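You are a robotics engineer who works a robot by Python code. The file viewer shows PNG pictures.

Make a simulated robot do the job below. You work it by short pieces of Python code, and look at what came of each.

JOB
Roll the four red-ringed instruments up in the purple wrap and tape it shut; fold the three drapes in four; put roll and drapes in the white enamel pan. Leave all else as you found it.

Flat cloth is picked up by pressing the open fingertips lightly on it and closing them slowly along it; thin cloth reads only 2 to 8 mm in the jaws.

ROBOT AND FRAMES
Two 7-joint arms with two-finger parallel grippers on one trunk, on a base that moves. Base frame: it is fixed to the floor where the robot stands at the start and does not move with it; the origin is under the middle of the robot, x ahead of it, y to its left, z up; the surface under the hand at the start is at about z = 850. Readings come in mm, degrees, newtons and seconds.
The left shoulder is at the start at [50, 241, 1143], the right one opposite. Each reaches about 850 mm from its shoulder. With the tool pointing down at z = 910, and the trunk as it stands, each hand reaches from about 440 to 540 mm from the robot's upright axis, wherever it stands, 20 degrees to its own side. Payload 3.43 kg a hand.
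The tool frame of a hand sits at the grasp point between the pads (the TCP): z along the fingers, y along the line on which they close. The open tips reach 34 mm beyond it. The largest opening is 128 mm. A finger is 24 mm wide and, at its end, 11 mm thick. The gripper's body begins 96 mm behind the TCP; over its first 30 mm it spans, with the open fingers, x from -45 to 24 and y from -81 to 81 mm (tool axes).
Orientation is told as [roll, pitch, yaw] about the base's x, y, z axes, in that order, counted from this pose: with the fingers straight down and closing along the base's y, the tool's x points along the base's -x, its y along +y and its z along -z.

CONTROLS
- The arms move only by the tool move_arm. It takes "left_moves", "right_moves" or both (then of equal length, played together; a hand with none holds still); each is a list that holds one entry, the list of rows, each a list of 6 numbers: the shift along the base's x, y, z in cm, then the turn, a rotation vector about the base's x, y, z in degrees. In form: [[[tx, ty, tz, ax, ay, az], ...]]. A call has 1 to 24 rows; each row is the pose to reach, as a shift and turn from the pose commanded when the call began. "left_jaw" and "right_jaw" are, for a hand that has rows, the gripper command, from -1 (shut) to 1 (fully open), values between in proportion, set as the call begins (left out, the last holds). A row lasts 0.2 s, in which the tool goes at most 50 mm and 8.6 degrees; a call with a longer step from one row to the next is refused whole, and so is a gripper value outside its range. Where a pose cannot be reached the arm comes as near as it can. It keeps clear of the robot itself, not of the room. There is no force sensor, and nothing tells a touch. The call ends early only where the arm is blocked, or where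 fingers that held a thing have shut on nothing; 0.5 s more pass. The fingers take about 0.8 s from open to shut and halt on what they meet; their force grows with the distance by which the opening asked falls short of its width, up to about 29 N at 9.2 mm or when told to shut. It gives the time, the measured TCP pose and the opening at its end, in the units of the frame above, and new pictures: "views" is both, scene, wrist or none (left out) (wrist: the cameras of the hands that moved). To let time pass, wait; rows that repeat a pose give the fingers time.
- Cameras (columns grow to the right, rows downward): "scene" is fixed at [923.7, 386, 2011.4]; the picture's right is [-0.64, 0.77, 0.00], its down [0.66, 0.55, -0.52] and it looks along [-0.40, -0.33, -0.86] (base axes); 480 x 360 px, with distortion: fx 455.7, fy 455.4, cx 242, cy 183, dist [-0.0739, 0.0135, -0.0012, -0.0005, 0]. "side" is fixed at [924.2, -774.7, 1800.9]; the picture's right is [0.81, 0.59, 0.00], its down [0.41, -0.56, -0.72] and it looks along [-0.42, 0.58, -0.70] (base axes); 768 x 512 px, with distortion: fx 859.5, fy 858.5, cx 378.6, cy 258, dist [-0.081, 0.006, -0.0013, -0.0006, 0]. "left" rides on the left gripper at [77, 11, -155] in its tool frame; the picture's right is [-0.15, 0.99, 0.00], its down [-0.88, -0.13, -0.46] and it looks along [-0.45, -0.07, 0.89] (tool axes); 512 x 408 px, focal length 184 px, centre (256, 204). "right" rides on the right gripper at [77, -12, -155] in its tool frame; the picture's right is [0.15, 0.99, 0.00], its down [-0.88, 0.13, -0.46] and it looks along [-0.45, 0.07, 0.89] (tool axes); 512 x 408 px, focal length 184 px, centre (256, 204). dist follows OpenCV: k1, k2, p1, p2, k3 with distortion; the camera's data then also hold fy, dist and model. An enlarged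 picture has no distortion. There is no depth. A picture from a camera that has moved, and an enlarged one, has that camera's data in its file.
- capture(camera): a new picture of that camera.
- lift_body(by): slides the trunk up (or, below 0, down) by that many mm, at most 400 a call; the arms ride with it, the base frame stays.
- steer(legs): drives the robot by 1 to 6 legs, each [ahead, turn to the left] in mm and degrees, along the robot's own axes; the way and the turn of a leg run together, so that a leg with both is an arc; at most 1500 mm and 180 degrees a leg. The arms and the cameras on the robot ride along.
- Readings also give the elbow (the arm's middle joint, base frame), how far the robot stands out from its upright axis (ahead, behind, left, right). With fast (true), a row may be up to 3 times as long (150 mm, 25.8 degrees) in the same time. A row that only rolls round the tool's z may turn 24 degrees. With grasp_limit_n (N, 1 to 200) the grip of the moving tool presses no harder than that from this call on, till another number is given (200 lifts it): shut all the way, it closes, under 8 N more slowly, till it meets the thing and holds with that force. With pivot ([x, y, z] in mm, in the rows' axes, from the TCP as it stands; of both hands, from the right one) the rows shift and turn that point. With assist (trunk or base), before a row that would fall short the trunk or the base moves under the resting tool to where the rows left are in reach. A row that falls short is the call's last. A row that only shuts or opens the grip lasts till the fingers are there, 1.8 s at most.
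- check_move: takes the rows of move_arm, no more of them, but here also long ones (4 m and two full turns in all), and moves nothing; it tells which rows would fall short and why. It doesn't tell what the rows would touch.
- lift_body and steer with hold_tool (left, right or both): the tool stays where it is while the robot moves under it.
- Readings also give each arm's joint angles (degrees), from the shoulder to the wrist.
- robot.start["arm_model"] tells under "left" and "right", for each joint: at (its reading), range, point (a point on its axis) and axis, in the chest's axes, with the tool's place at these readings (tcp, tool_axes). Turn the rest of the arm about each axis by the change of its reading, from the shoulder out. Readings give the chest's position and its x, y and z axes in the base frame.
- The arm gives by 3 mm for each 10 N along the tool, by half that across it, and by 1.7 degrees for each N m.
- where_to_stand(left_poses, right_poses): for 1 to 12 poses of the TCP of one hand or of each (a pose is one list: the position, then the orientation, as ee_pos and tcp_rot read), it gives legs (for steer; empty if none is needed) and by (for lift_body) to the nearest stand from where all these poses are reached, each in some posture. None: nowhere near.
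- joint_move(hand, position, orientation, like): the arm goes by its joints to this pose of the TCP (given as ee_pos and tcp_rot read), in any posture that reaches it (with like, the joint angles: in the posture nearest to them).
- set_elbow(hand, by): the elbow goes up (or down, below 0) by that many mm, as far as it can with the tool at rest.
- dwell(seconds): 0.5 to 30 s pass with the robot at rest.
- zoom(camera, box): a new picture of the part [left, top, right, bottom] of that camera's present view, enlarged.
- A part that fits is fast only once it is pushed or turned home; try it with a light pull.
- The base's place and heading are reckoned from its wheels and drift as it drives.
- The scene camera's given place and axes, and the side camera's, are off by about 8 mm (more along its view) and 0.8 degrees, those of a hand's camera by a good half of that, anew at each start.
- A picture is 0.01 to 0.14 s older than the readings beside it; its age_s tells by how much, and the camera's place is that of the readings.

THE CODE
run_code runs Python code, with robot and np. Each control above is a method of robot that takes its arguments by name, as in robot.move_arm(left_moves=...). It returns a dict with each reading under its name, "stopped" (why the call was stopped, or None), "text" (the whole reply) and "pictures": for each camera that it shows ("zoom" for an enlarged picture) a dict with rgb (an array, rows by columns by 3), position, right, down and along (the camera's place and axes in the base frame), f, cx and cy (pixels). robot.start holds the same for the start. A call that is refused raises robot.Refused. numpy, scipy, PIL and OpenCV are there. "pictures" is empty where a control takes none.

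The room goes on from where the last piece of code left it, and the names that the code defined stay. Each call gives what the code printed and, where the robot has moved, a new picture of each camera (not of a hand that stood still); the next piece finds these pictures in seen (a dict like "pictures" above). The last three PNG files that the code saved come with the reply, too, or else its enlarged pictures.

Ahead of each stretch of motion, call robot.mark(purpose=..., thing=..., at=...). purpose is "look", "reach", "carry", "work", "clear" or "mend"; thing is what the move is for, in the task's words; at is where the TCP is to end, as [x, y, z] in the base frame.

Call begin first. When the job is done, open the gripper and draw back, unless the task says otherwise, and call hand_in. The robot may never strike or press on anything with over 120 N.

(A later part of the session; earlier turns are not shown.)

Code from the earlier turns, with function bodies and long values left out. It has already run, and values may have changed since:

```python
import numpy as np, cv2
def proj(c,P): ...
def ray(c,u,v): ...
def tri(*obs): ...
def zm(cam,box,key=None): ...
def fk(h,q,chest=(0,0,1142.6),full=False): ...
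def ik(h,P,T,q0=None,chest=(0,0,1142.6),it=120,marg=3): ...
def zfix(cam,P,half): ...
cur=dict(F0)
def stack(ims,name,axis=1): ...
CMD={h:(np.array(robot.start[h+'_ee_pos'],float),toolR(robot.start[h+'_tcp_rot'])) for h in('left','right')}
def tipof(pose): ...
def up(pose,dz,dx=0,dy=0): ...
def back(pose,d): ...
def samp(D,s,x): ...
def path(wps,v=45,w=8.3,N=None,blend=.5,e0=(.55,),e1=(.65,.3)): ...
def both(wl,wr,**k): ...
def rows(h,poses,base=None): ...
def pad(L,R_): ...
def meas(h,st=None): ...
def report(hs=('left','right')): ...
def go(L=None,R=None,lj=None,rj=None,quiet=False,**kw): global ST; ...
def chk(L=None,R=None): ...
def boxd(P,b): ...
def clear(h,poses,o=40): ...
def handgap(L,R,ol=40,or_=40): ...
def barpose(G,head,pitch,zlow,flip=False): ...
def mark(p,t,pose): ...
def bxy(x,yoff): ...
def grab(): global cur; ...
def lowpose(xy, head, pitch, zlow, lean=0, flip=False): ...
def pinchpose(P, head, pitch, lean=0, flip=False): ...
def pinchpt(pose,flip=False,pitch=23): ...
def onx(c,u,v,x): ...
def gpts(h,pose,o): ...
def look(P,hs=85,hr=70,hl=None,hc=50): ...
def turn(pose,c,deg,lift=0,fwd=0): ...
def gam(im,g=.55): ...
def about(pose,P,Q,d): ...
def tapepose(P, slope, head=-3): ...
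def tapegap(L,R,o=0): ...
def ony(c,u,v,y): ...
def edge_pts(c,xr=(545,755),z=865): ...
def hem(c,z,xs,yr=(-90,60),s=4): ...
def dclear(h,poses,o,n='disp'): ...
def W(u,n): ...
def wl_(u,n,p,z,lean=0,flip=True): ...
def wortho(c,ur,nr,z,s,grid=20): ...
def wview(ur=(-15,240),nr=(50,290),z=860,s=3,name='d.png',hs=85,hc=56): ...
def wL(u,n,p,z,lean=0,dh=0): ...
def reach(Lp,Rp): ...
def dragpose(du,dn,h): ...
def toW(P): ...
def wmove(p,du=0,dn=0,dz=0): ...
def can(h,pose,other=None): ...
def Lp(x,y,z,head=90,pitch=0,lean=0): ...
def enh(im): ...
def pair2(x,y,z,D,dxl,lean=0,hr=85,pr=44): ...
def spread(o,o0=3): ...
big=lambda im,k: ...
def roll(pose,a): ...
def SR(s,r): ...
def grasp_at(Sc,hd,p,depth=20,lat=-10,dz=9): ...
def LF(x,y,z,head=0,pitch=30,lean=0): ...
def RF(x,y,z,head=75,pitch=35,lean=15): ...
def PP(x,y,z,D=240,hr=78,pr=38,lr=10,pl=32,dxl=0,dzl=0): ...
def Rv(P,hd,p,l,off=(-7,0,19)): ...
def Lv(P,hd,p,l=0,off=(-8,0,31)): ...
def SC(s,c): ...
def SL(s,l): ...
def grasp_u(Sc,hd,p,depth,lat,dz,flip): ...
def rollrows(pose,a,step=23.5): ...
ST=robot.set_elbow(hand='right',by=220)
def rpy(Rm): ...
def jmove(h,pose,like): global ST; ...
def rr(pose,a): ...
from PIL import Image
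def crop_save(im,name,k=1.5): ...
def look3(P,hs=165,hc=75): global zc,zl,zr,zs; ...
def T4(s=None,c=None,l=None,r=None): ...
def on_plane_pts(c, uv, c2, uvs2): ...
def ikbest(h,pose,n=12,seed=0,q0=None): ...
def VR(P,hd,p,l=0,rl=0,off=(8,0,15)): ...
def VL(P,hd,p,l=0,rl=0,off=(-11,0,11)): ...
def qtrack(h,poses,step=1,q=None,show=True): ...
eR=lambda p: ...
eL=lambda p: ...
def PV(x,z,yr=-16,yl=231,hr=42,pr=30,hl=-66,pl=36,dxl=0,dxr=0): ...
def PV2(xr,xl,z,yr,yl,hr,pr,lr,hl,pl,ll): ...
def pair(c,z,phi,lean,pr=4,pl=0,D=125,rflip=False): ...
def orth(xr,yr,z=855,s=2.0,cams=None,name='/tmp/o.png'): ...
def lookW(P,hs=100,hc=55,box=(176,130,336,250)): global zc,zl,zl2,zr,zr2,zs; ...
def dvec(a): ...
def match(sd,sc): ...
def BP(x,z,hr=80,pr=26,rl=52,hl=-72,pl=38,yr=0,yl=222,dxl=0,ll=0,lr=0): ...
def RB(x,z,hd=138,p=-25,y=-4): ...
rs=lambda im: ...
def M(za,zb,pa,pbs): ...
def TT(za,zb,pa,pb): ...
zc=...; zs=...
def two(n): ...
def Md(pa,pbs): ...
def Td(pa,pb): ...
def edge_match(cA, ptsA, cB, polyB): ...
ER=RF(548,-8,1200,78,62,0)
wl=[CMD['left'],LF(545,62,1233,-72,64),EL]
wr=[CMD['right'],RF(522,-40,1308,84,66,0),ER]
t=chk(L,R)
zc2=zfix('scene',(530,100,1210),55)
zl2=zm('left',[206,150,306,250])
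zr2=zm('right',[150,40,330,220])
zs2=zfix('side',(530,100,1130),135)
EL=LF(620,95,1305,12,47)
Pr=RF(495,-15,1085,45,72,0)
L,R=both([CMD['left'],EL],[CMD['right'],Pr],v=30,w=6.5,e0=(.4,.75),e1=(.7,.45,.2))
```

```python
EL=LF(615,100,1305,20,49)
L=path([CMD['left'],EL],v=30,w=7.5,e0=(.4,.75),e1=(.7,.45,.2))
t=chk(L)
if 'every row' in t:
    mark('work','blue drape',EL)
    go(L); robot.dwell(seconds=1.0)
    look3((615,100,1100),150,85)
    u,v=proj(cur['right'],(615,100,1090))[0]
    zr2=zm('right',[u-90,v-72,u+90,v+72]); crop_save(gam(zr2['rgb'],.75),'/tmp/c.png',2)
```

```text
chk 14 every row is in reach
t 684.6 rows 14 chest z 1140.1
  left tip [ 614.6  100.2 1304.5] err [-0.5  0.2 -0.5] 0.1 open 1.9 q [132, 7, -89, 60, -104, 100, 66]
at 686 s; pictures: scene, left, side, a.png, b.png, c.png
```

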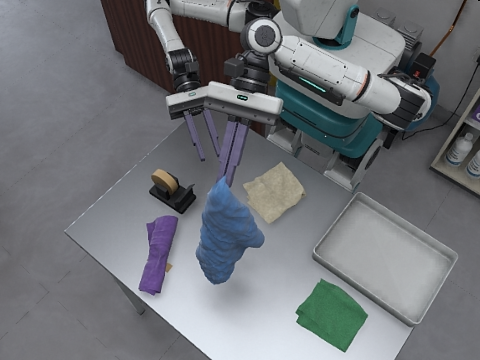

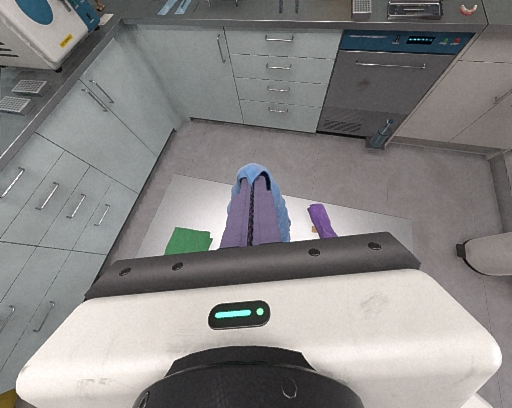

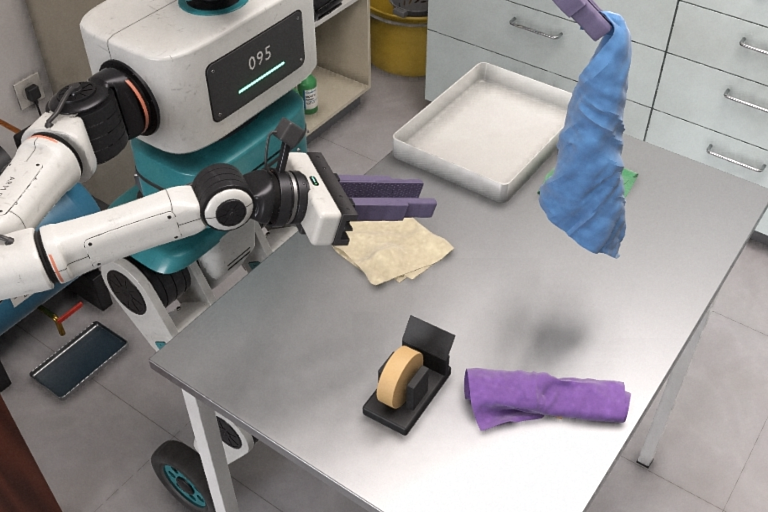

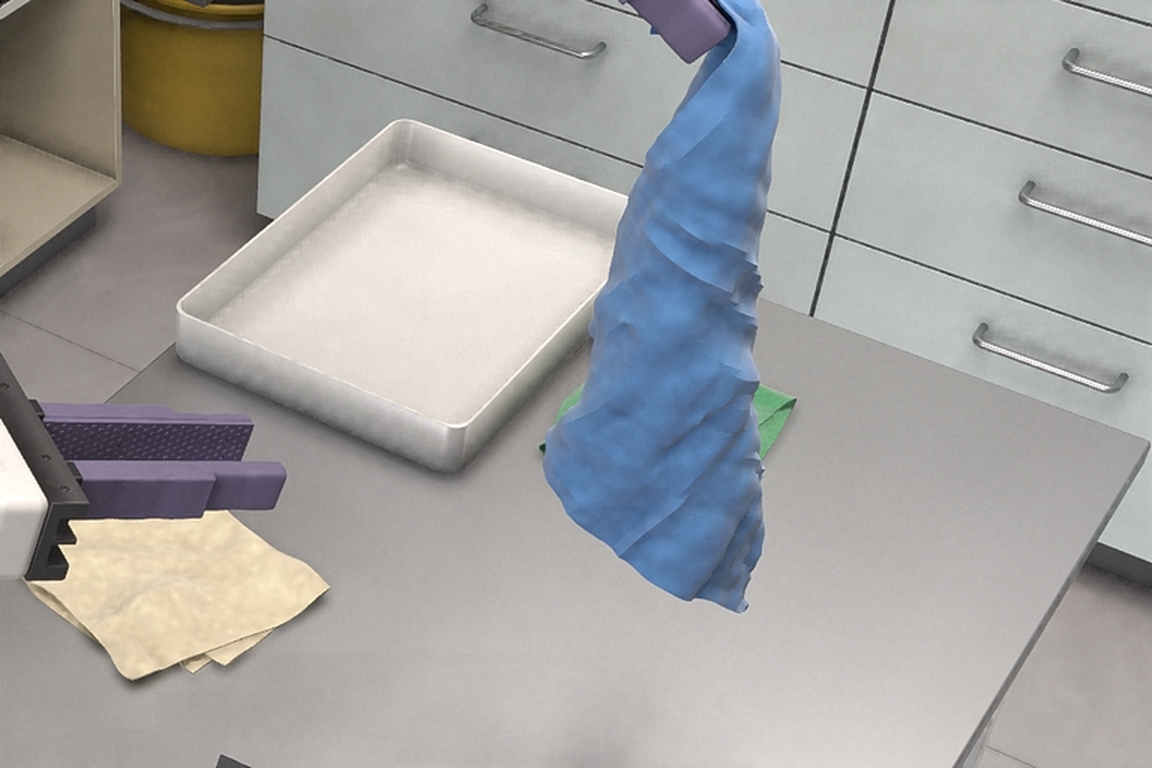

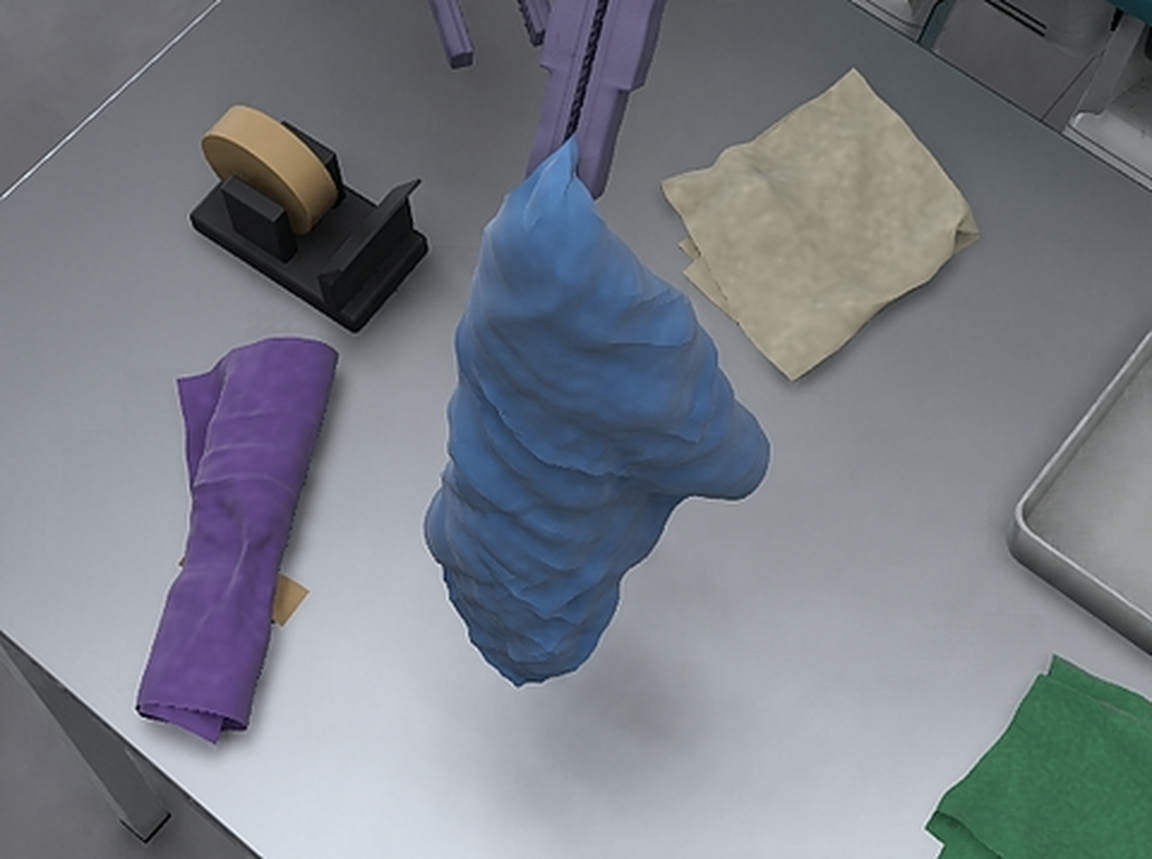

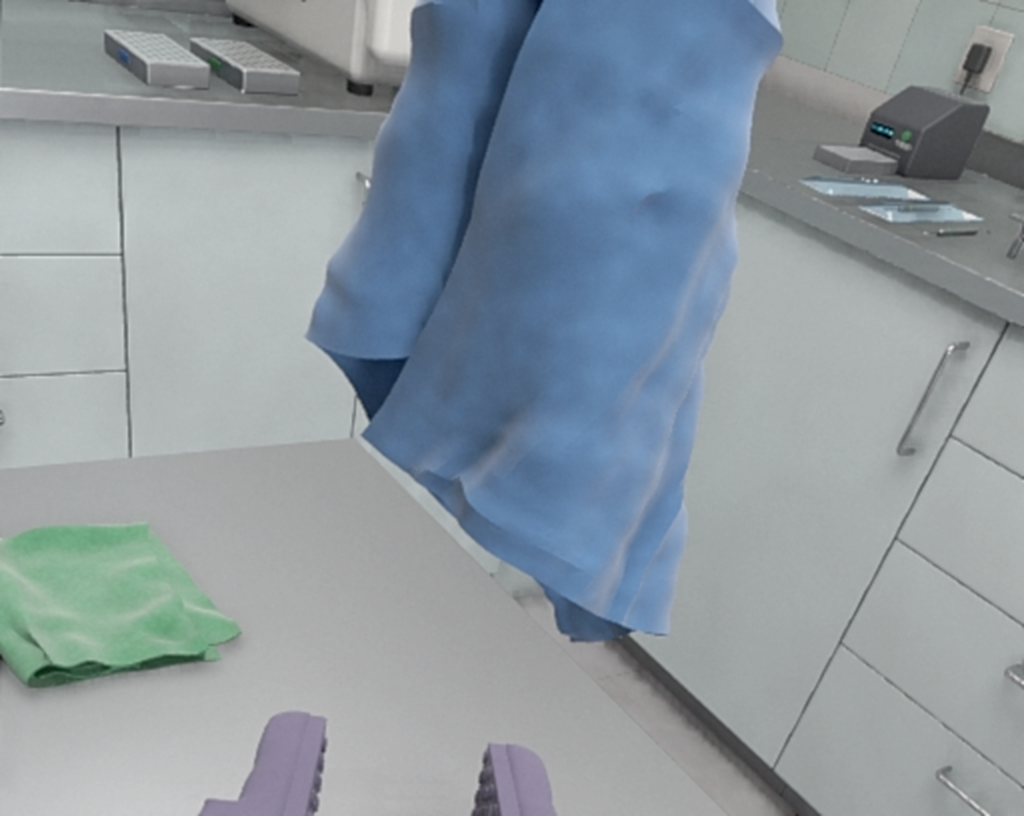

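```python
import copy
zrA=copy.deepcopy(zr2); zsA=copy.deepcopy(zs); zcA=copy.deepcopy(zc); poseA=meas('left')
for nm,px in (('N1',(362,435)),('hem1',(430,475)),('hem2',(610,618)),('hem3',(668,633)),('edge',(480,170)),('lobe',(307,337))):
    d=ray(zr2,px[0]/2,px[1]/2); print(nm)
    for s in (330,360,390,420,450):
        P=zr2['position']+s*d; print('  ',P.round(),(proj(zs,P)[0]*1.5).round(),(proj(zc,P)[0]*2.4).round(),round(np.linalg.norm(P-tipof(poseA))))
for P,hd,p in (((600,130,1260),45,45),((590,150,1250),55,40),((580,150,1240),65,30),((560,120,1240),75,20)):
    print(P,hd,p,can('left',LF(*P,hd,p))); qtrack('left',path([CMD['left'],LF(*P,hd,p)]),100)
for P,hd in (((560,100,1000),0),((560,120,1000),-10),((540,130,990),10)):
    G=RF(*P,hd,72,0); print(P,hd,can('right',G)); qtrack('right',path([CMD['right'],G]),100)
```

```text
N1
   [ 540.   76. 1095.] [496. 367.] [643. 286.] 223
   [ 554.   99. 1084.] [538. 372.] [665. 349.] 229
   [ 568.  123. 1072.] [578. 377.] [687. 411.] 239
   [ 582.  147. 1060.] [618. 382.] [709. 474.] 252
   [ 595.  171. 1048.] [656. 386.] [731. 538.] 267
hem1
   [ 556.   61. 1088.] [509. 403.] [597. 301.] 227
   [ 572.   84. 1076.] [552. 410.] [614. 365.] 233
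   [ 587.  106. 1063.] [594. 418.] [632. 429.] 243
   [ 602.  129. 1050.] [635. 425.] [649. 493.] 256
   [ 618.  151. 1038.] [674. 432.] [667. 557.] 272
hem2
   [ 596.   11. 1063.] [523. 519.] [461. 325.] 258
   [ 615.   29. 1048.] [568. 536.] [466. 389.] 266
   [ 633.   47. 1033.] [612. 552.] [470. 454.] 277
   [ 652.   64. 1018.] [656. 568.] [475. 518.] 291
   [ 671.   82. 1004.] [698. 584.] [479. 582.] 307
hem3
   [ 608.   -2. 1064.] [532. 541.] [423. 327.] 262
   [ 628.   14. 1049.] [578. 560.] [424. 391.] 270
   [ 648.   31. 1034.] [624. 578.] [425. 456.] 281
   [ 668.   48. 1019.] [669. 596.] [426. 521.] 295
   [ 688.   64. 1004.] [712. 614.] [427. 585.] 311
edge
   [ 570.   81. 1162.] [568. 279.] [609. 269.] 151
   [ 586.  106. 1156.] [618. 277.] [629. 334.] 151
   [ 603.  130. 1150.] [666. 275.] [649. 401.] 158
   [ 620.  154. 1144.] [714. 273.] [670. 469.] 170
   [ 636.  178. 1138.] [761. 271.] [692. 539.] 185
lobe
   [ 528.   92. 1117.] [496. 311.] [688. 265.] 206
   [ 541.  117. 1107.] [538. 312.] [715. 326.] 211
   [ 554.  142. 1097.] [578. 313.] [742. 389.] 220
   [ 566.  168. 1088.] [618. 313.] [769. 451.] 232
   [ 579.  193. 1078.] [656. 314.] [796. 515.] 248
(600, 130, 1260) 45 45 ok
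   [132, 6, -90, 59, -104, 101, 69] 0.0 0.0 [282.0, 253.0, 1349.0]
   [129, -2, -95, 49, -104, 111, 82] 0.1 0.0 [292.0, 212.0, 1335.0]
(590, 150, 1250) 55 40 ok
   [132, 6, -90, 59, -104, 102, 69] 0.0 0.0 [282.0, 252.0, 1349.0]
   [131, -5, -106, 38, -92, 112, 84] 0.0 0.0 [285.0, 194.0, 1340.0]
(580, 150, 1240) 65 30 the arm would meet the robot's body; short by 7.0 mm and 5.0 degrees; 
   [132, 6, -90, 58, -103, 102, 69] 0.0 0.0 [282.0, 252.0, 1349.0]
   [132, -16, -144, 15, -52, 112, 79] 2.4 0.9 [281.0, 144.0, 1326.0]
(560, 120, 1240) 75 20 the arm would meet the robot's body; short by 26.0 mm and 23.0 degrees
   [132, 5, -90, 57, -103, 102, 69] 0.0 0.0 [282.0, 249.0, 1350.0]
   [136, -13, -144, 21, -40, 112, 93] 12.1 4.8 [270.0, 158.0, 1345.0]
(560, 100, 1000) 0 ok
   [96, 67, -91, 132, -113, 23, 30] 0.0 0.0 [190.0, -518.0, 1158.0]
   [100, -8, -109, 98, -151, 96, 115] 0.0 0.0 [350.0, -177.0, 1190.0]
(560, 120, 1000) -10 ok
   [97, 67, -91, 132, -113, 23, 31] 0.0 0.0 [190.0, -518.0, 1159.0]
   [91, -18, -102, 83, -154, 105, 108] 0.0 0.0 [339.0, -128.0, 1146.0]
(540, 130, 990) 10 ok
   [96, 66, -91, 132, -115, 23, 32] 0.0 0.0 [193.0, -516.0, 1158.0]
   [105, -9, -114, 103, -151, 87, 119] 0.0 0.0 [345.0, -175.0, 1213.0]
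at 686 s; pictures: scene, side
```

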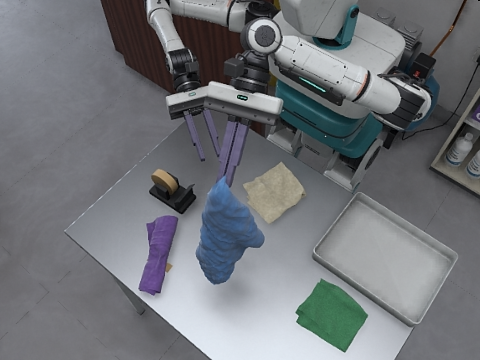

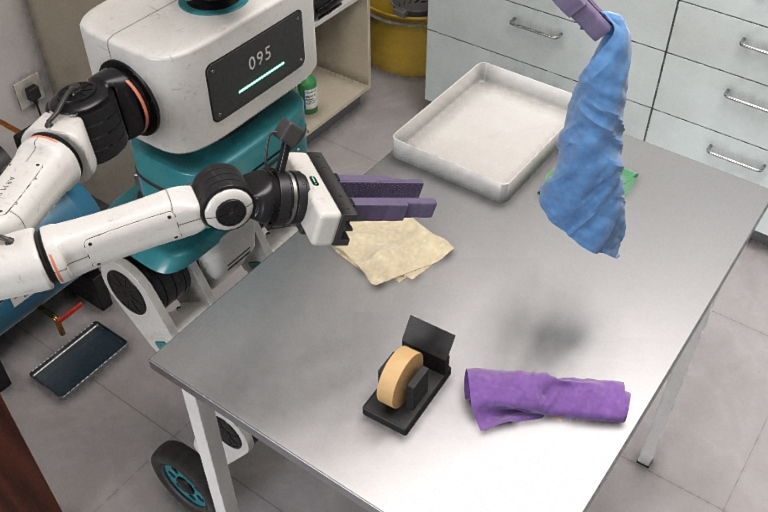

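```python
for P,hd,p,rl in (((590,80,1250),25,38,85),((575,70,1245),25,32,88),((590,90,1250),32,38,82)):
    EL=roll(LF(*P,hd,p),rl)
    L=path([CMD['left'],EL],v=30,w=7.5,e0=(.4,.75),e1=(.7,.45,.2))
    chk(L); qtrack('left',L,100); 
    # effective yaw
    from scipy.spatial.transform import Rotation as Rot
    rv=Rot.from_matrix(EL[1]@CMD['left'][1].T).as_rotvec(degrees=True); print(rv.round())
Pr=RF(490,-20,1040,28,72,0); R=path([CMD['right'],Pr]); chk(R=R); qtrack('right',R,100); handgap([EL],[Pr])
```

```text
chk 15 every row is in reach
   [132, 7, -89, 60, -104, 100, 69] 0.0 0.0 [281.0, 258.0, 1349.0]
   [126, 3, -84, 57, -102, 108, 157] 0.0 0.0 [300.0, 239.0, 1328.0]
[-58. -14.  66.]
chk 15 every row is in reach
   [132, 7, -89, 60, -104, 100, 69] 0.0 0.0 [281.0, 257.0, 1349.0]
   [126, 1, -82, 52, -98, 110, 159] 0.0 0.0 [299.0, 228.0, 1328.0]
[-59. -10.  72.]
chk 15 every row is in reach
   [132, 7, -89, 60, -104, 100, 69] 0.0 0.0 [281.0, 258.0, 1349.0]
   [126, 1, -85, 53, -103, 110, 157] 0.0 0.0 [299.0, 225.0, 1328.0]
[-56. -17.  70.]
chk 6 every row is in reach
   [96, 69, -90, 132, -108, 22, 25] 0.0 0.0 [180.0, -523.0, 1157.0]
   [82, 43, -85, 141, -161, 72, 78] 3.8 2.0 [287.0, -439.0, 1111.0]
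handgap (np.float64(172.9), 0, 'body', 'cam')
at 686 s; pictures: scene, side
```

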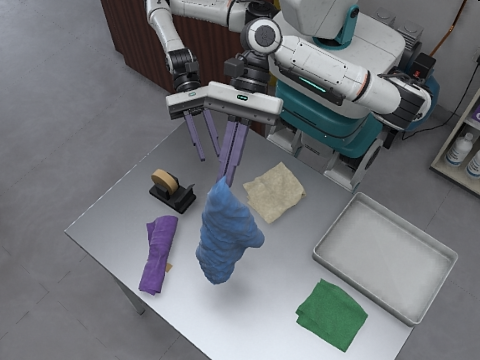

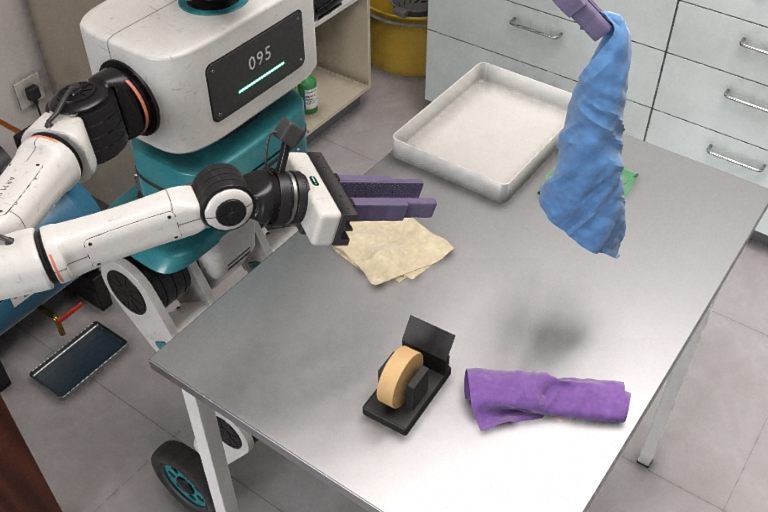

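```python
EL=roll(LF(628,80,1250,25,44),88)
L=path([CMD['left'],EL],v=30,w=8,e0=(.4,.75),e1=(.7,.45,.2))
t=chk(L); qtrack('left',L,100)
if 'every row' in t:
    mark('work','blue drape',EL)
    go(L); robot.dwell(seconds=1.0)
    look3((620,80,1060),150,85)
    u,v=proj(cur['right'],(610,70,1040))[0]
    zr2=zm('right',[u-90,v-72,u+90,v+72]); crop_save(gam(zr2['rgb'],.75),'/tmp/c.png',2)
```

```text
chk 14 every row is in reach
   [132, 7, -89, 60, -104, 100, 70] 0.0 0.0 [282.0, 258.0, 1349.0]
   [124, 1, -86, 54, -108, 103, 158] 0.0 0.0 [305.0, 227.0, 1319.0]
t 689.4 rows 14 chest z 1140.1
  left tip [ 627.5   80.2 1249.7] err [-0.6  0.2 -0.4] 0.2 open 1.9 q [124, 1, -86, 54, -109, 103, 158]
at 694 s; pictures: scene, left, side, a.png, b.png, c.png
```

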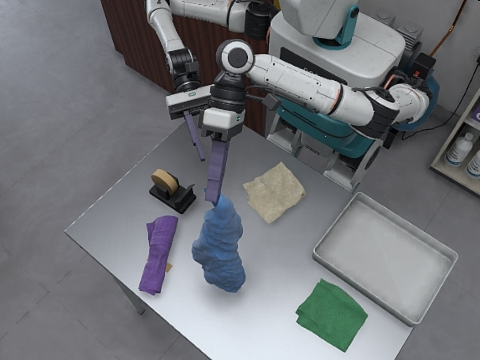

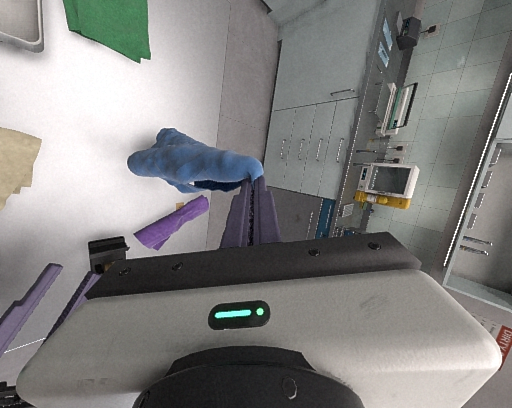

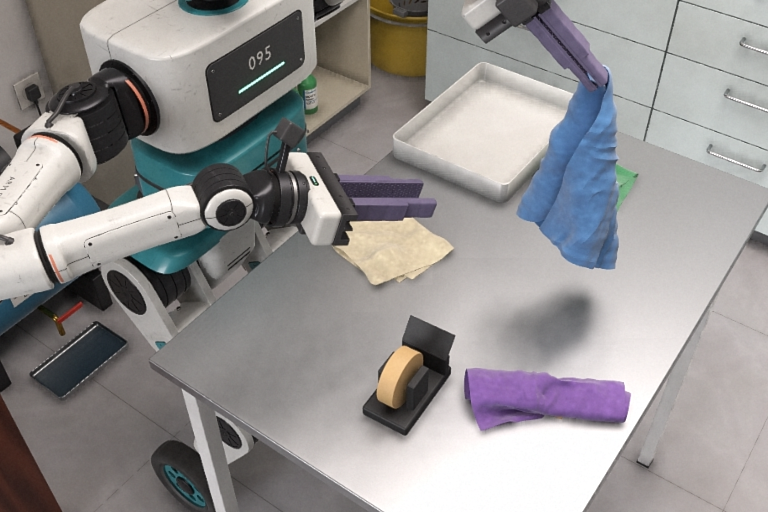

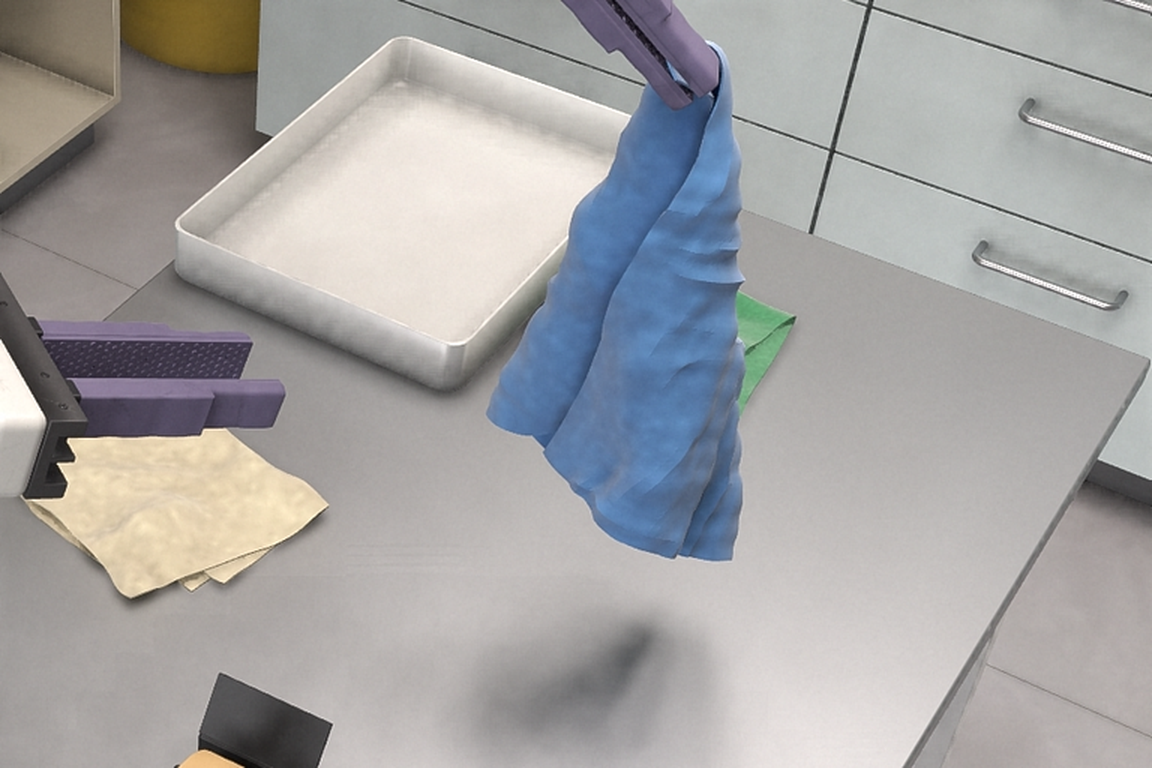

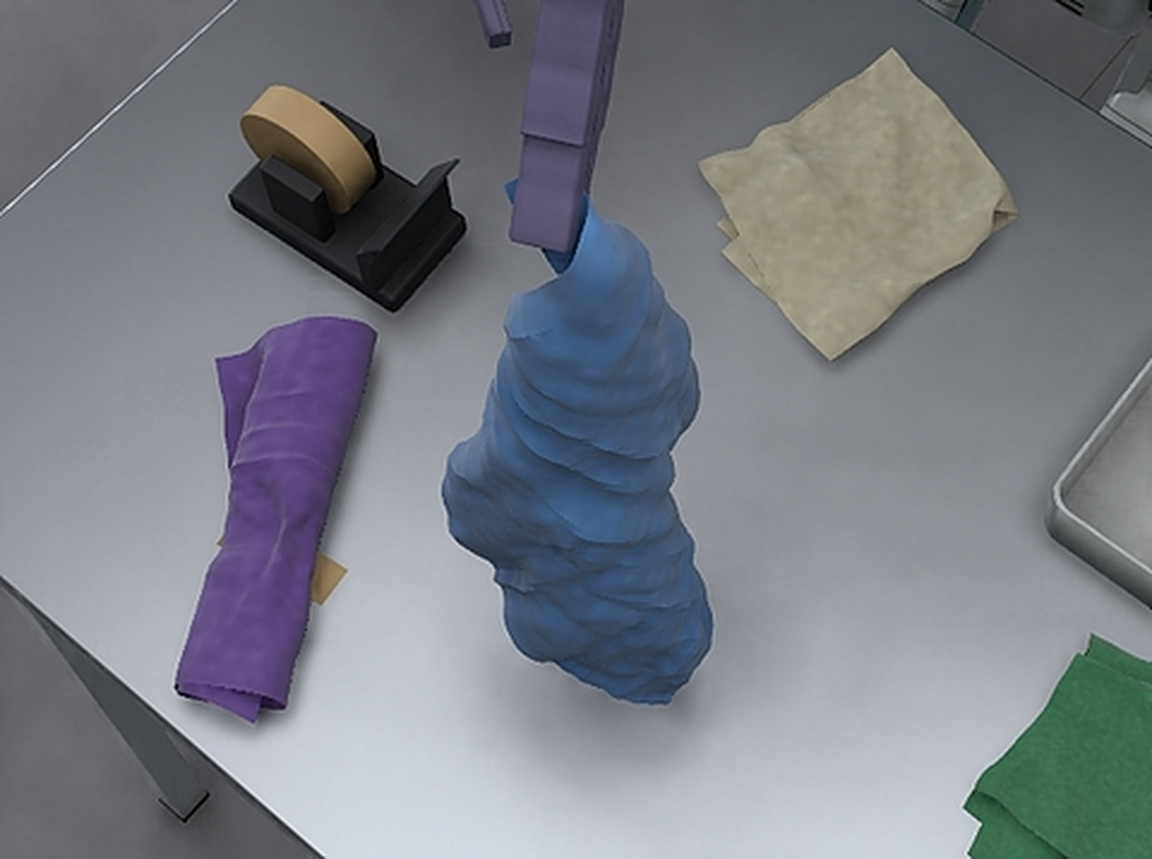

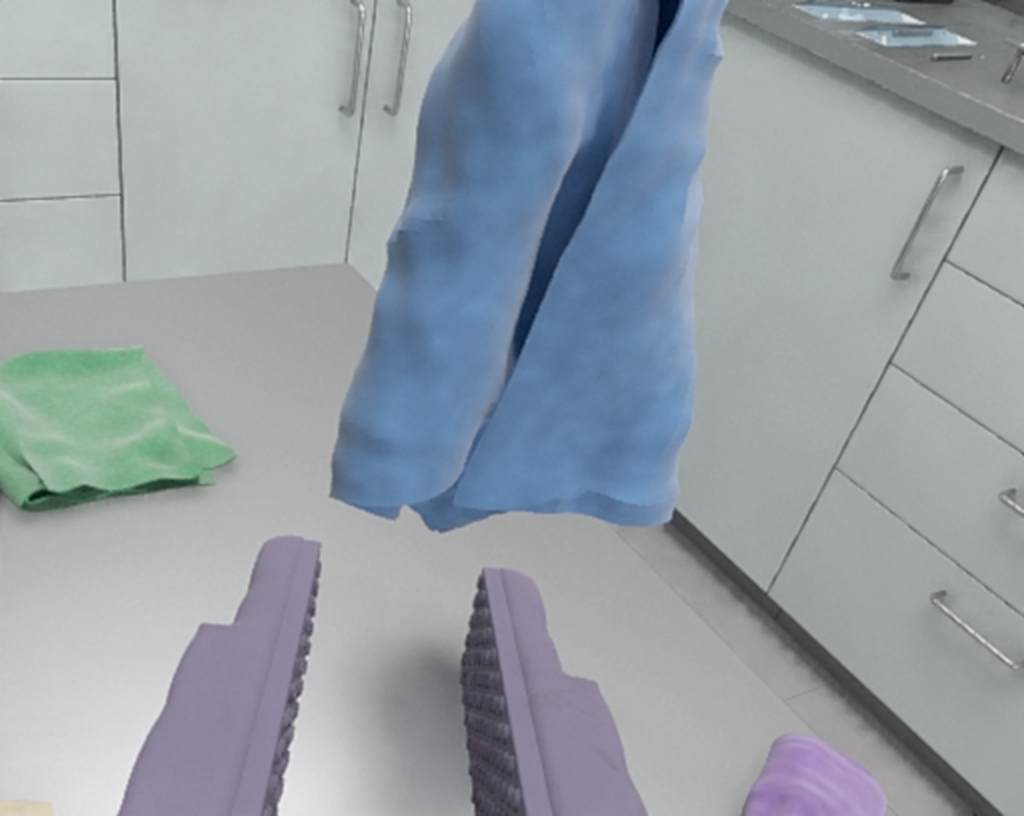

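```python
print('N1',tri((zs,543/1.5,452/1.5),(zr2,452/2,503/2)))
N1=tri((zs,543/1.5,452/1.5),(zr2,452/2,503/2))[0]
zs2=zfix('side',N1+[10,0,15],56); crop_save(gam(zs2['rgb'],.8),'/tmp/a.png',1.5)
u,v=proj(cur['right'],N1+[10,0,15])[0]
zr3=zm('right',[u-42,v-34,u+42,v+34]); crop_save(gam(zr3['rgb'],.7),'/tmp/b.png',2)
u,v=proj(cur['left'],N1+[10,0,15])[0]; print(u,v)
zl3=zm('left',[u-60,v-55,u+60,v+41]); crop_save(gam(zl3['rgb'],.6),'/tmp/c.png',2); print(proj(zl3,N1)*2)
```

```text
N1 (array([ 585.9,   66.1, 1005.3]), array([1.2, 1.2]))
159.3453261574437 174.19946536191944
[[442.83656572 479.75732681]]
at 694 s; pictures: a.png, b.png, c.png
```

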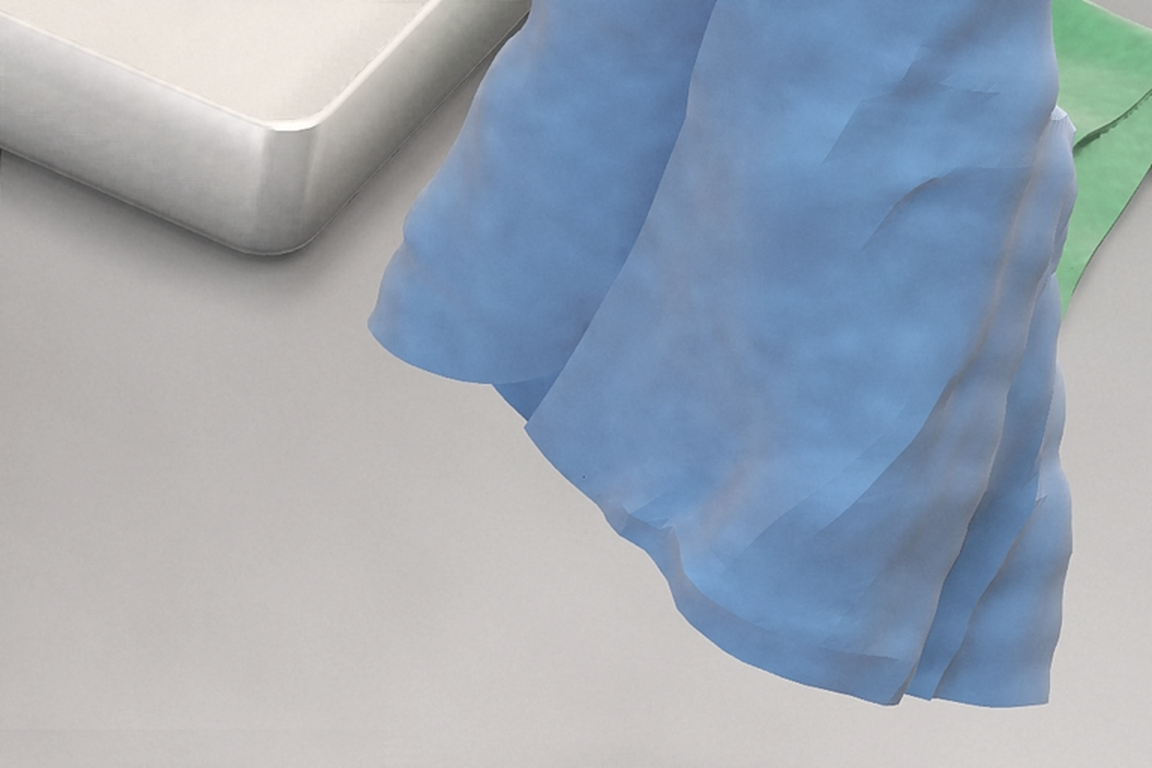

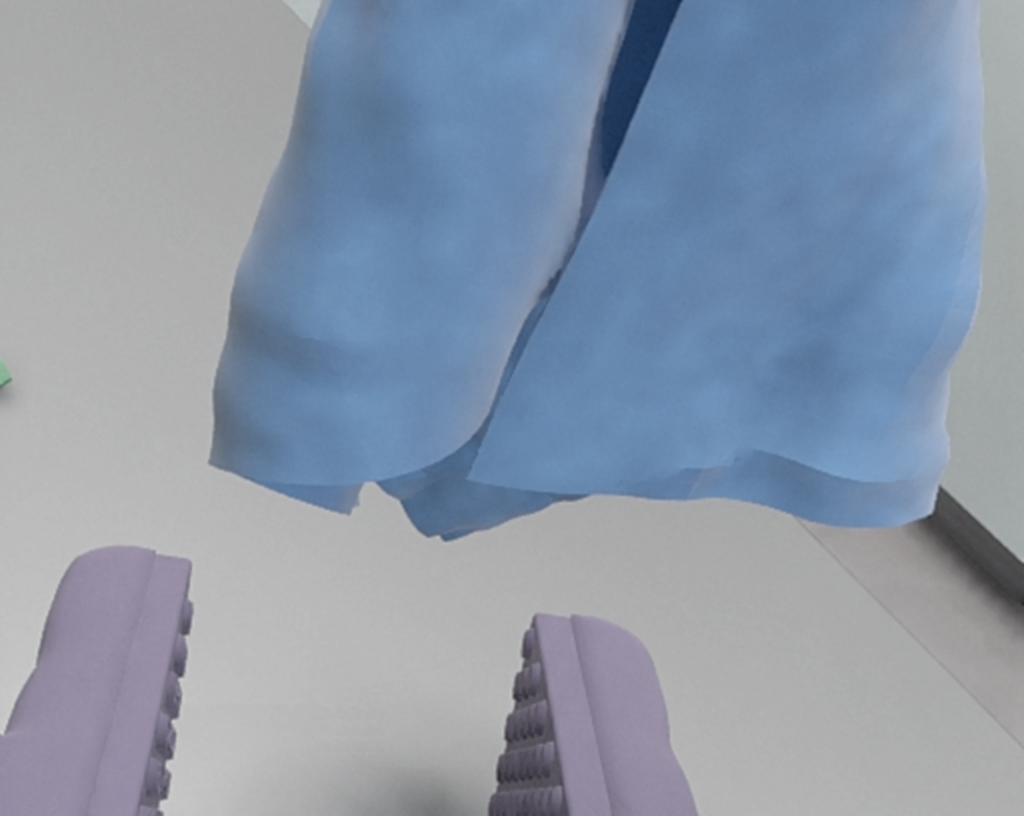

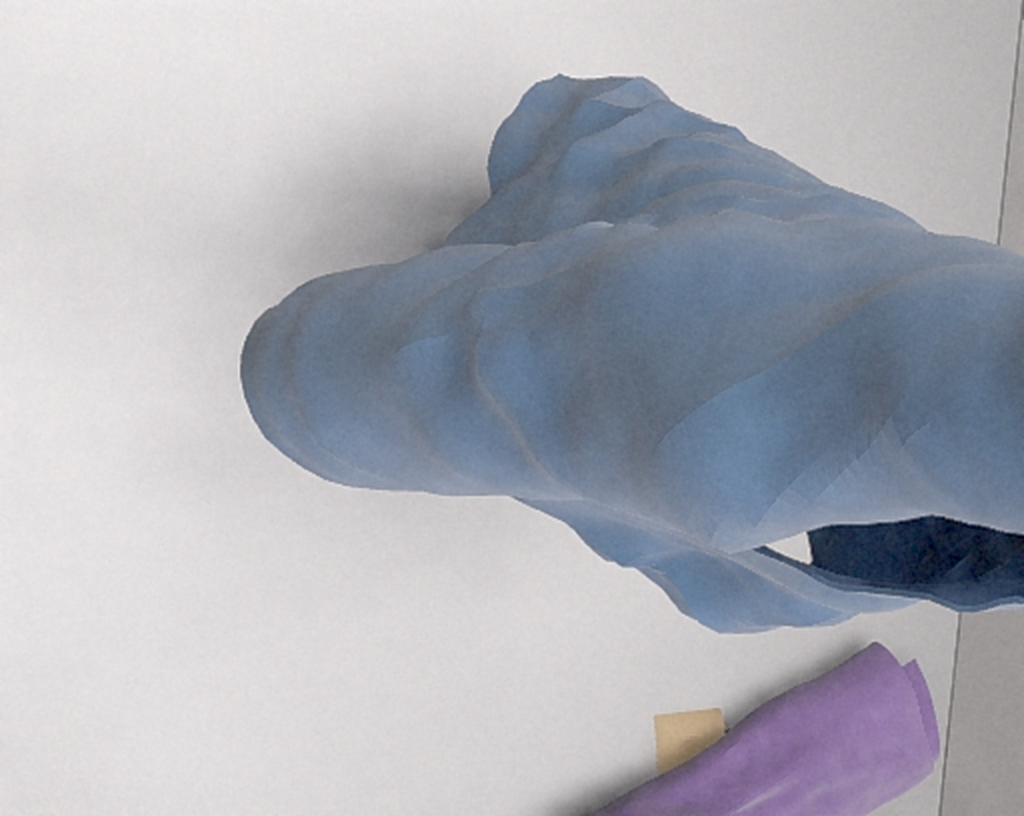

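```python
print('N1',tri((zs2,525/1.5,428/1.5),(zr3,467/2,478/2)))
print('hem'); edge_match(zr3,np.array([(520,487),(590,495),(700,498),(800,518),(880,527)])/2,zs2,np.array([(525,428),(560,470),(600,507),(620,535),(650,555),(678,608),(740,660),(820,690),(895,705)])/1.5)
print('edge'); edge_match(zr3,np.array([(480,445),(500,395),(530,335),(570,260),(620,150),(675,15)])/2,zs2,np.array([(525,428),(570,355),(620,275),(660,185),(688,110),(700,50),(717,0)])/1.5)
print('lobe'); edge_match(zr3,np.array([(210,463),(260,478),(310,485),(370,483),(420,470),(460,447),(483,425)])/2,zs2,np.array([(375,300),(368,325),(390,352),(430,372),(495,383),(550,378),(600,365),(650,345)])/1.5)
```

```text
N1 (array([ 586.2,   66.3, 1003.9]), array([0.4, 0.4]))
hem
[260. 244.] [([595.4, 62.6, 1002.1], 0.0), ([595.7, 62.8, 1001.8], 0.0)] min 0.0
[295. 248.] [([608.1, 58.3, 1000.4], 0.0), ([608.1, 58.3, 1000.4], 0.0)] min 0.0
[350. 249.] [([624.4, 48.0, 1003.3], 0.1), ([624.6, 48.2, 1003.0], 0.1)] min 0.1
[400. 259.] [([638.1, 36.4, 1004.0], 0.0), ([669.1, 63.9, 976.3], 0.0)] min 0.0
[440. 264.] [([651.8, 30.6, 1003.7], 0.7), ([653.2, 31.6, 1002.6], 0.7)] min 0.7
edge
[240. 222.] [([587.8, 66.5, 1009.9], 0.0), ([587.8, 66.5, 1009.9], 0.0)] min 0.0
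[250. 198.] [([590.4, 67.2, 1019.1], 0.1), ([590.4, 67.2, 1019.1], 0.1)] min 0.1
[265. 168.] [([593.8, 67.1, 1030.5], 0.0), ([593.8, 67.1, 1030.5], 0.0)] min 0.0
[285. 130.] [([598.0, 66.6, 1044.5], 0.1), ([598.0, 66.6, 1044.5], 0.1)] min 0.1
[310.  75.] [([602.6, 66.3, 1063.7], 0.1), ([602.6, 66.3, 1063.7], 0.1)] min 0.1
[338.   8.] [([606.5, 65.7, 1085.8], 0.0), ([606.5, 65.7, 1085.8], 0.0)] min 0.0
lobe
[105. 232.] [([543.0, 80.7, 1006.3], 0.0), ([570.5, 127.8, 967.4], 0.0)] min 0.0
[130. 239.] [([546.9, 70.6, 1009.5], 0.0), ([568.5, 105.2, 980.1], 0.0)] min 0.0
[155. 242.] [([553.9, 65.9, 1009.8], 0.0), ([565.3, 83.2, 994.9], 0.0)] min 0.0
[185. 242.] [([564.6, 64.4, 1009.3], 0.4), ([564.6, 64.4, 1009.3], 0.4)] min 0.4
[210. 235.] [([567.5, 55.3, 1017.8], 0.5), ([568.4, 56.6, 1016.7], 0.5)] min 0.5
[230. 224.] [([564.9, 42.5, 1031.1], 0.0), ([574.3, 54.5, 1020.8], 0.0)] min 0.0
[242. 212.] [([563.9, 36.7, 1039.4], 0.0), ([582.7, 60.4, 1019.4], 0.0)] min 0.0
at 694 s; pictures: none, as the robot has not moved
```

```python
Sc=np.array([586.2,66.3,1003.5])
for hd,p in ((30,88),(30,82),(25,85),(35,88)):
    G=grasp_at(Sc,hd,p,23,-15.5,1.5)
    wr=[CMD['right'],up(back(G,100),14),up(back(G,55),-2),G]
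    R=path(wr,v=34,w=7,e1=(.6,.3))
    print(hd,p,tipof(G).round()); chk(R=R); qtrack('right',R,100); clear('right',R,40)
handgap([CMD['left']],R,3,40)
```

```text
30 88 [ 614.   64. 1005.]
chk 9 every row is in reach
   [94, 68, -90, 132, -113, 20, 27] 0.0 0.0 [184.0, -521.0, 1152.0]
   [11, -20, -15, 107, -161, 39, -31] 3.2 2.6 [127.0, -130.0, 863.0]
right clear {}
30 82 [ 614.   64. 1005.]
chk 9 every row is in reach
   [95, 68, -90, 131, -111, 21, 27] 0.0 0.0 [185.0, -521.0, 1154.0]
   [15, -20, -13, 108, -161, 48, -29] 6.5 5.6 [143.0, -131.0, 867.0]
right clear {}
25 85 [ 614.   62. 1005.]
chk 10 every row is in reach
   [95, 68, -90, 132, -111, 21, 26] 0.0 0.0 [183.0, -522.0, 1154.0]
   [11, -20, -15, 107, -161, 39, -31] 9.7 7.9 [125.0, -130.0, 862.0]
right clear {}
35 88 [ 614.   67. 1005.]
chk 9 every row is in reach
   [94, 68, -90, 131, -111, 19, 25] 0.0 0.0 [184.0, -521.0, 1151.0]
   [16, -11, -21, 107, -161, 40, -19] 0.2 0.0 [153.0, -177.0, 857.0]
right clear {}
handgap (np.float64(182.5), 0, 'body', 'cam')
at 694 s; pictures: scene, side
```

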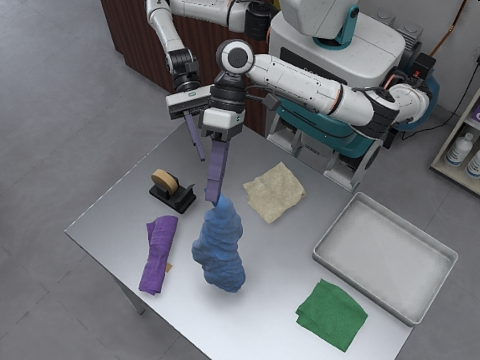

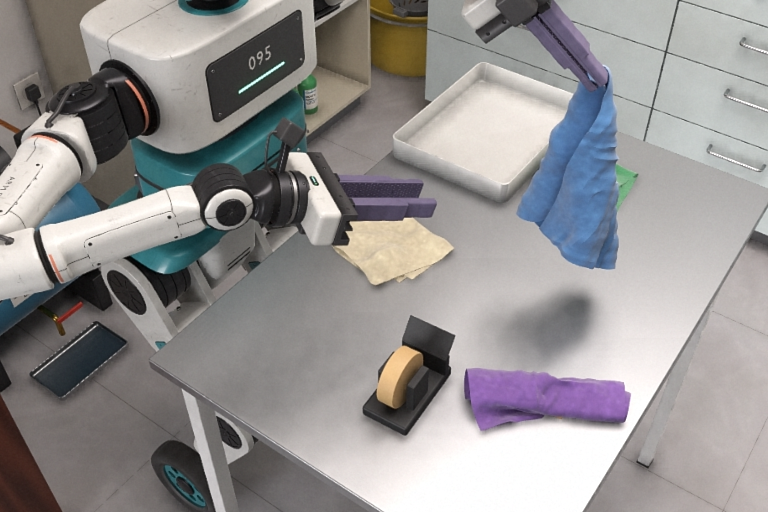

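```python
def nearq(h,pose,elb_z):
    pass
for dz,dx,dy in ((60,0,0),(90,-15,0),(90,-15,-25),(120,-30,0)):
    EL=up(CMD['left'],dz,dx,dy); print('--',dz,dx,dy,can('left',EL))
    for hd,p in ((30,85),(30,78)):
        G=grasp_at(Sc+[dx,dy,dz],hd,p,23,-15.5,1.5)
        R=path([CMD['right'],up(back(G,100),8),up(back(G,55),-2),G],v=15,w=3)
        q=qtrack('right',R,show=False); el=fk('right',q,full=True)[2][3]
        print(hd,p,np.round(q),el.round())
```

```text
-- 60 0 0 ok
30 85 [  21.  -20.  -13.  110. -161.   53.  -26.] [ 170. -131.  878.]
30 78 [  87.   28.  -87.  110. -161.   54.   75.] [ 334. -367. 1127.]
-- 90 -15 0 ok
30 85 [  31.   10.  -27.  117. -161.   63.   17.] [ 224. -289.  890.]
30 78 [  95.   27.  -92.  114. -161.   57.   83.] [ 334. -366. 1167.]
-- 90 -15 -25 the arm would meet the robot's body; short by 19.0 mm and 0.0 degrees;
30 85 [  22.   -5.  -16.  119. -161.   66.   -5.] [ 186. -209.  865.]
30 78 [  81.   31.  -77.  117. -161.   58.   69.] [ 322. -386. 1103.]
-- 120 -30 0 the arm would meet the robot's body; short by 16.0 mm and 0.0 degrees;
30 85 [ 105.   35. -102.  119. -161.   55.   93.] [ 306. -405. 1208.]
30 78 [  90.   27.  -83.  117. -159.   62.   76.] [ 335. -366. 1146.]
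at 694 s; pictures: scene, side
```

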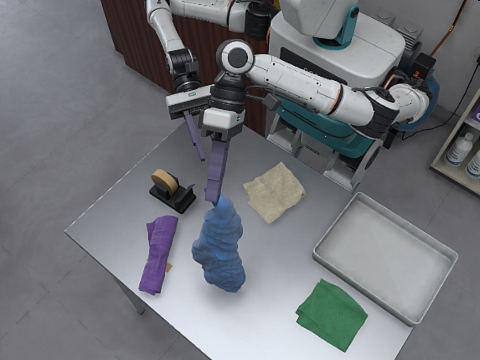

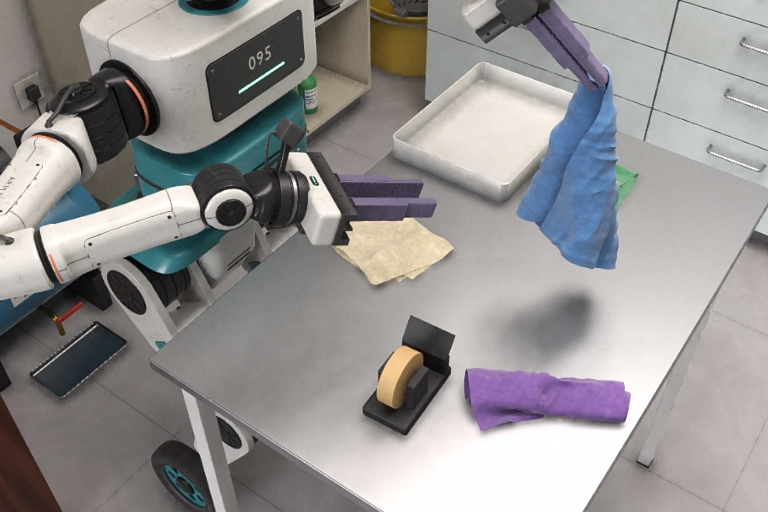

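```python
rng=np.random.default_rng(0)
def sols(h,pose,n=60,sign=1):
    out=[]
    q0=np.array(ST[h+'_joint angles'])
    for i in range(n):
        q=q0+rng.normal(0,1,7)*[35,30,40,15,35,25,50]; q[5]=sign*abs(q[5])+sign*10
        q,e,a=ik(h,pose[0],pose[1],q)
        if e<.5 and a<.3 and q[5]*sign>0: out.append((fk(h,q,full=True)[2][3].round().tolist(),np.round(q).astype(int).tolist()))
    out.sort(key=lambda o:o[0][2]); return out
for dz,p in ((0,85),(0,78),(0,72),(60,85),(60,80)):
    G=grasp_at(Sc+[0,0,dz],30,p,23,-15.5,1.5); s=sols('right',G)
    print(dz,p,len(s)); 
    for o in s[::max(1,len(s)//5)]+s[-1:]: print('   ',o)
```

```text
0 85 0
0 78 0
0 72 0
60 85 0
60 80 0
at 694 s; pictures: none, as the robot has not moved
```

```python
from scipy.optimize import least_squares
o=fk('right',np.array(ST['right_joint angles']),full=True); print([np.shape(x) for x in o], o[0], meas('right')[0])
def ikel(h,pose,ez,q0):
    def f(q):
        p,Rm,pts=fk(h,q,full=True)[:3]
        return np.r_[p-pose[0],Rot.from_matrix(Rm@pose[1].T).as_rotvec(degrees=True)*3,(pts[3][2]-ez)*.3]
    r=least_squares(f,q0); return r.x,np.abs(r.fun).max()
for dz,hd,p in ((0,30,85),(0,30,78),(0,30,72),(60,30,85),(60,30,80),(60,35,85)):
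    G=grasp_at(Sc+[0,0,dz],hd,p,23,-15.5,1.5); print(dz,hd,p)
    for ez in (1000,1080,1160,1240):
        q,e=ikel('right',G,ez,np.array([87,28,-87,110,-161,54,75.]))
        print('   ',ez,np.round(q).astype(int).tolist(),round(e,1),fk('right',q,full=True)[2][3].round())
```

```text
[(3,), (3, 3), (7, 3), (7, 3)] [ 462.79750324  -87.34962958 1108.15242985] [ 463.   -87.3 1105.8]
0 30 85
    1000 [59, 26, -77, 108, -193, 49, 76] 0.0 [ 300. -358. 1000.]
    1080 [78, 27, -98, 108, -195, 53, 97] 0.0 [ 329. -362. 1080.]
    1160 [95, 21, -117, 108, -194, 58, 117] 0.0 [ 345. -338. 1160.]
    1240 [111, 10, -137, 108, -192, 62, 140] 0.0 [ 342. -280. 1240.]
0 30 78
    1000 [59, 24, -71, 109, -179, 53, 63] 0.0 [ 303. -351. 1000.]
    1080 [77, 27, -91, 109, -180, 53, 84] 0.0 [ 329. -362. 1080.]
    1160 [95, 24, -111, 109, -181, 53, 105] 0.0 [ 341. -348. 1160.]
    1240 [111, 15, -129, 109, -182, 54, 128] 0.0 [ 338. -305. 1240.]
0 30 72
    1000 [59, 22, -66, 109, -168, 59, 54] 0.0 [ 308. -339. 1000.]
    1080 [77, 26, -86, 109, -167, 55, 74] 0.0 [ 331. -358. 1080.]
    1160 [94, 24, -105, 109, -168, 52, 94] 0.0 [ 340. -351. 1160.]
    1240 [111, 17, -124, 109, -171, 48, 116] 0.0 [ 335. -317. 1240.]
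60 30 85
    1000 [59, 23, -66, 112, -182, 53, 62] 0.0 [ 305. -347. 1000.]
    1080 [77, 27, -86, 112, -184, 54, 83] 0.0 [ 328. -366. 1080.]
    1160 [95, 26, -105, 112, -185, 55, 103] 0.0 [ 337. -359. 1160.]
    1240 [111, 19, -124, 112, -185, 57, 124] 0.0 [ 333. -325. 1240.]
60 30 80
    1000 [59, 21, -62, 111, -173, 58, 54] 0.0 [ 309. -337. 1000.]
    1080 [77, 27, -81, 111, -173, 56, 75] 0.0 [ 329. -363. 1080.]
    1160 [94, 26, -100, 111, -174, 54, 94] 0.0 [ 336. -362. 1160.]
    1240 [111, 21, -119, 111, -176, 52, 115] 0.0 [ 330. -335. 1240.]
60 35 85
    1000 [59, 26, -64, 111, -176, 46, 58] 0.0 [ 300. -359. 1000.]
    1080 [77, 30, -85, 111, -182, 45, 82] 0.0 [ 321. -379. 1080.]
    1160 [95, 29, -105, 111, -187, 47, 104] 0.0 [ 331. -373. 1160.]
    1240 [112, 21, -125, 111, -191, 49, 127] 0.0 [ 328. -339. 1240.]
at 694 s; pictures: none, as the robot has not moved
```

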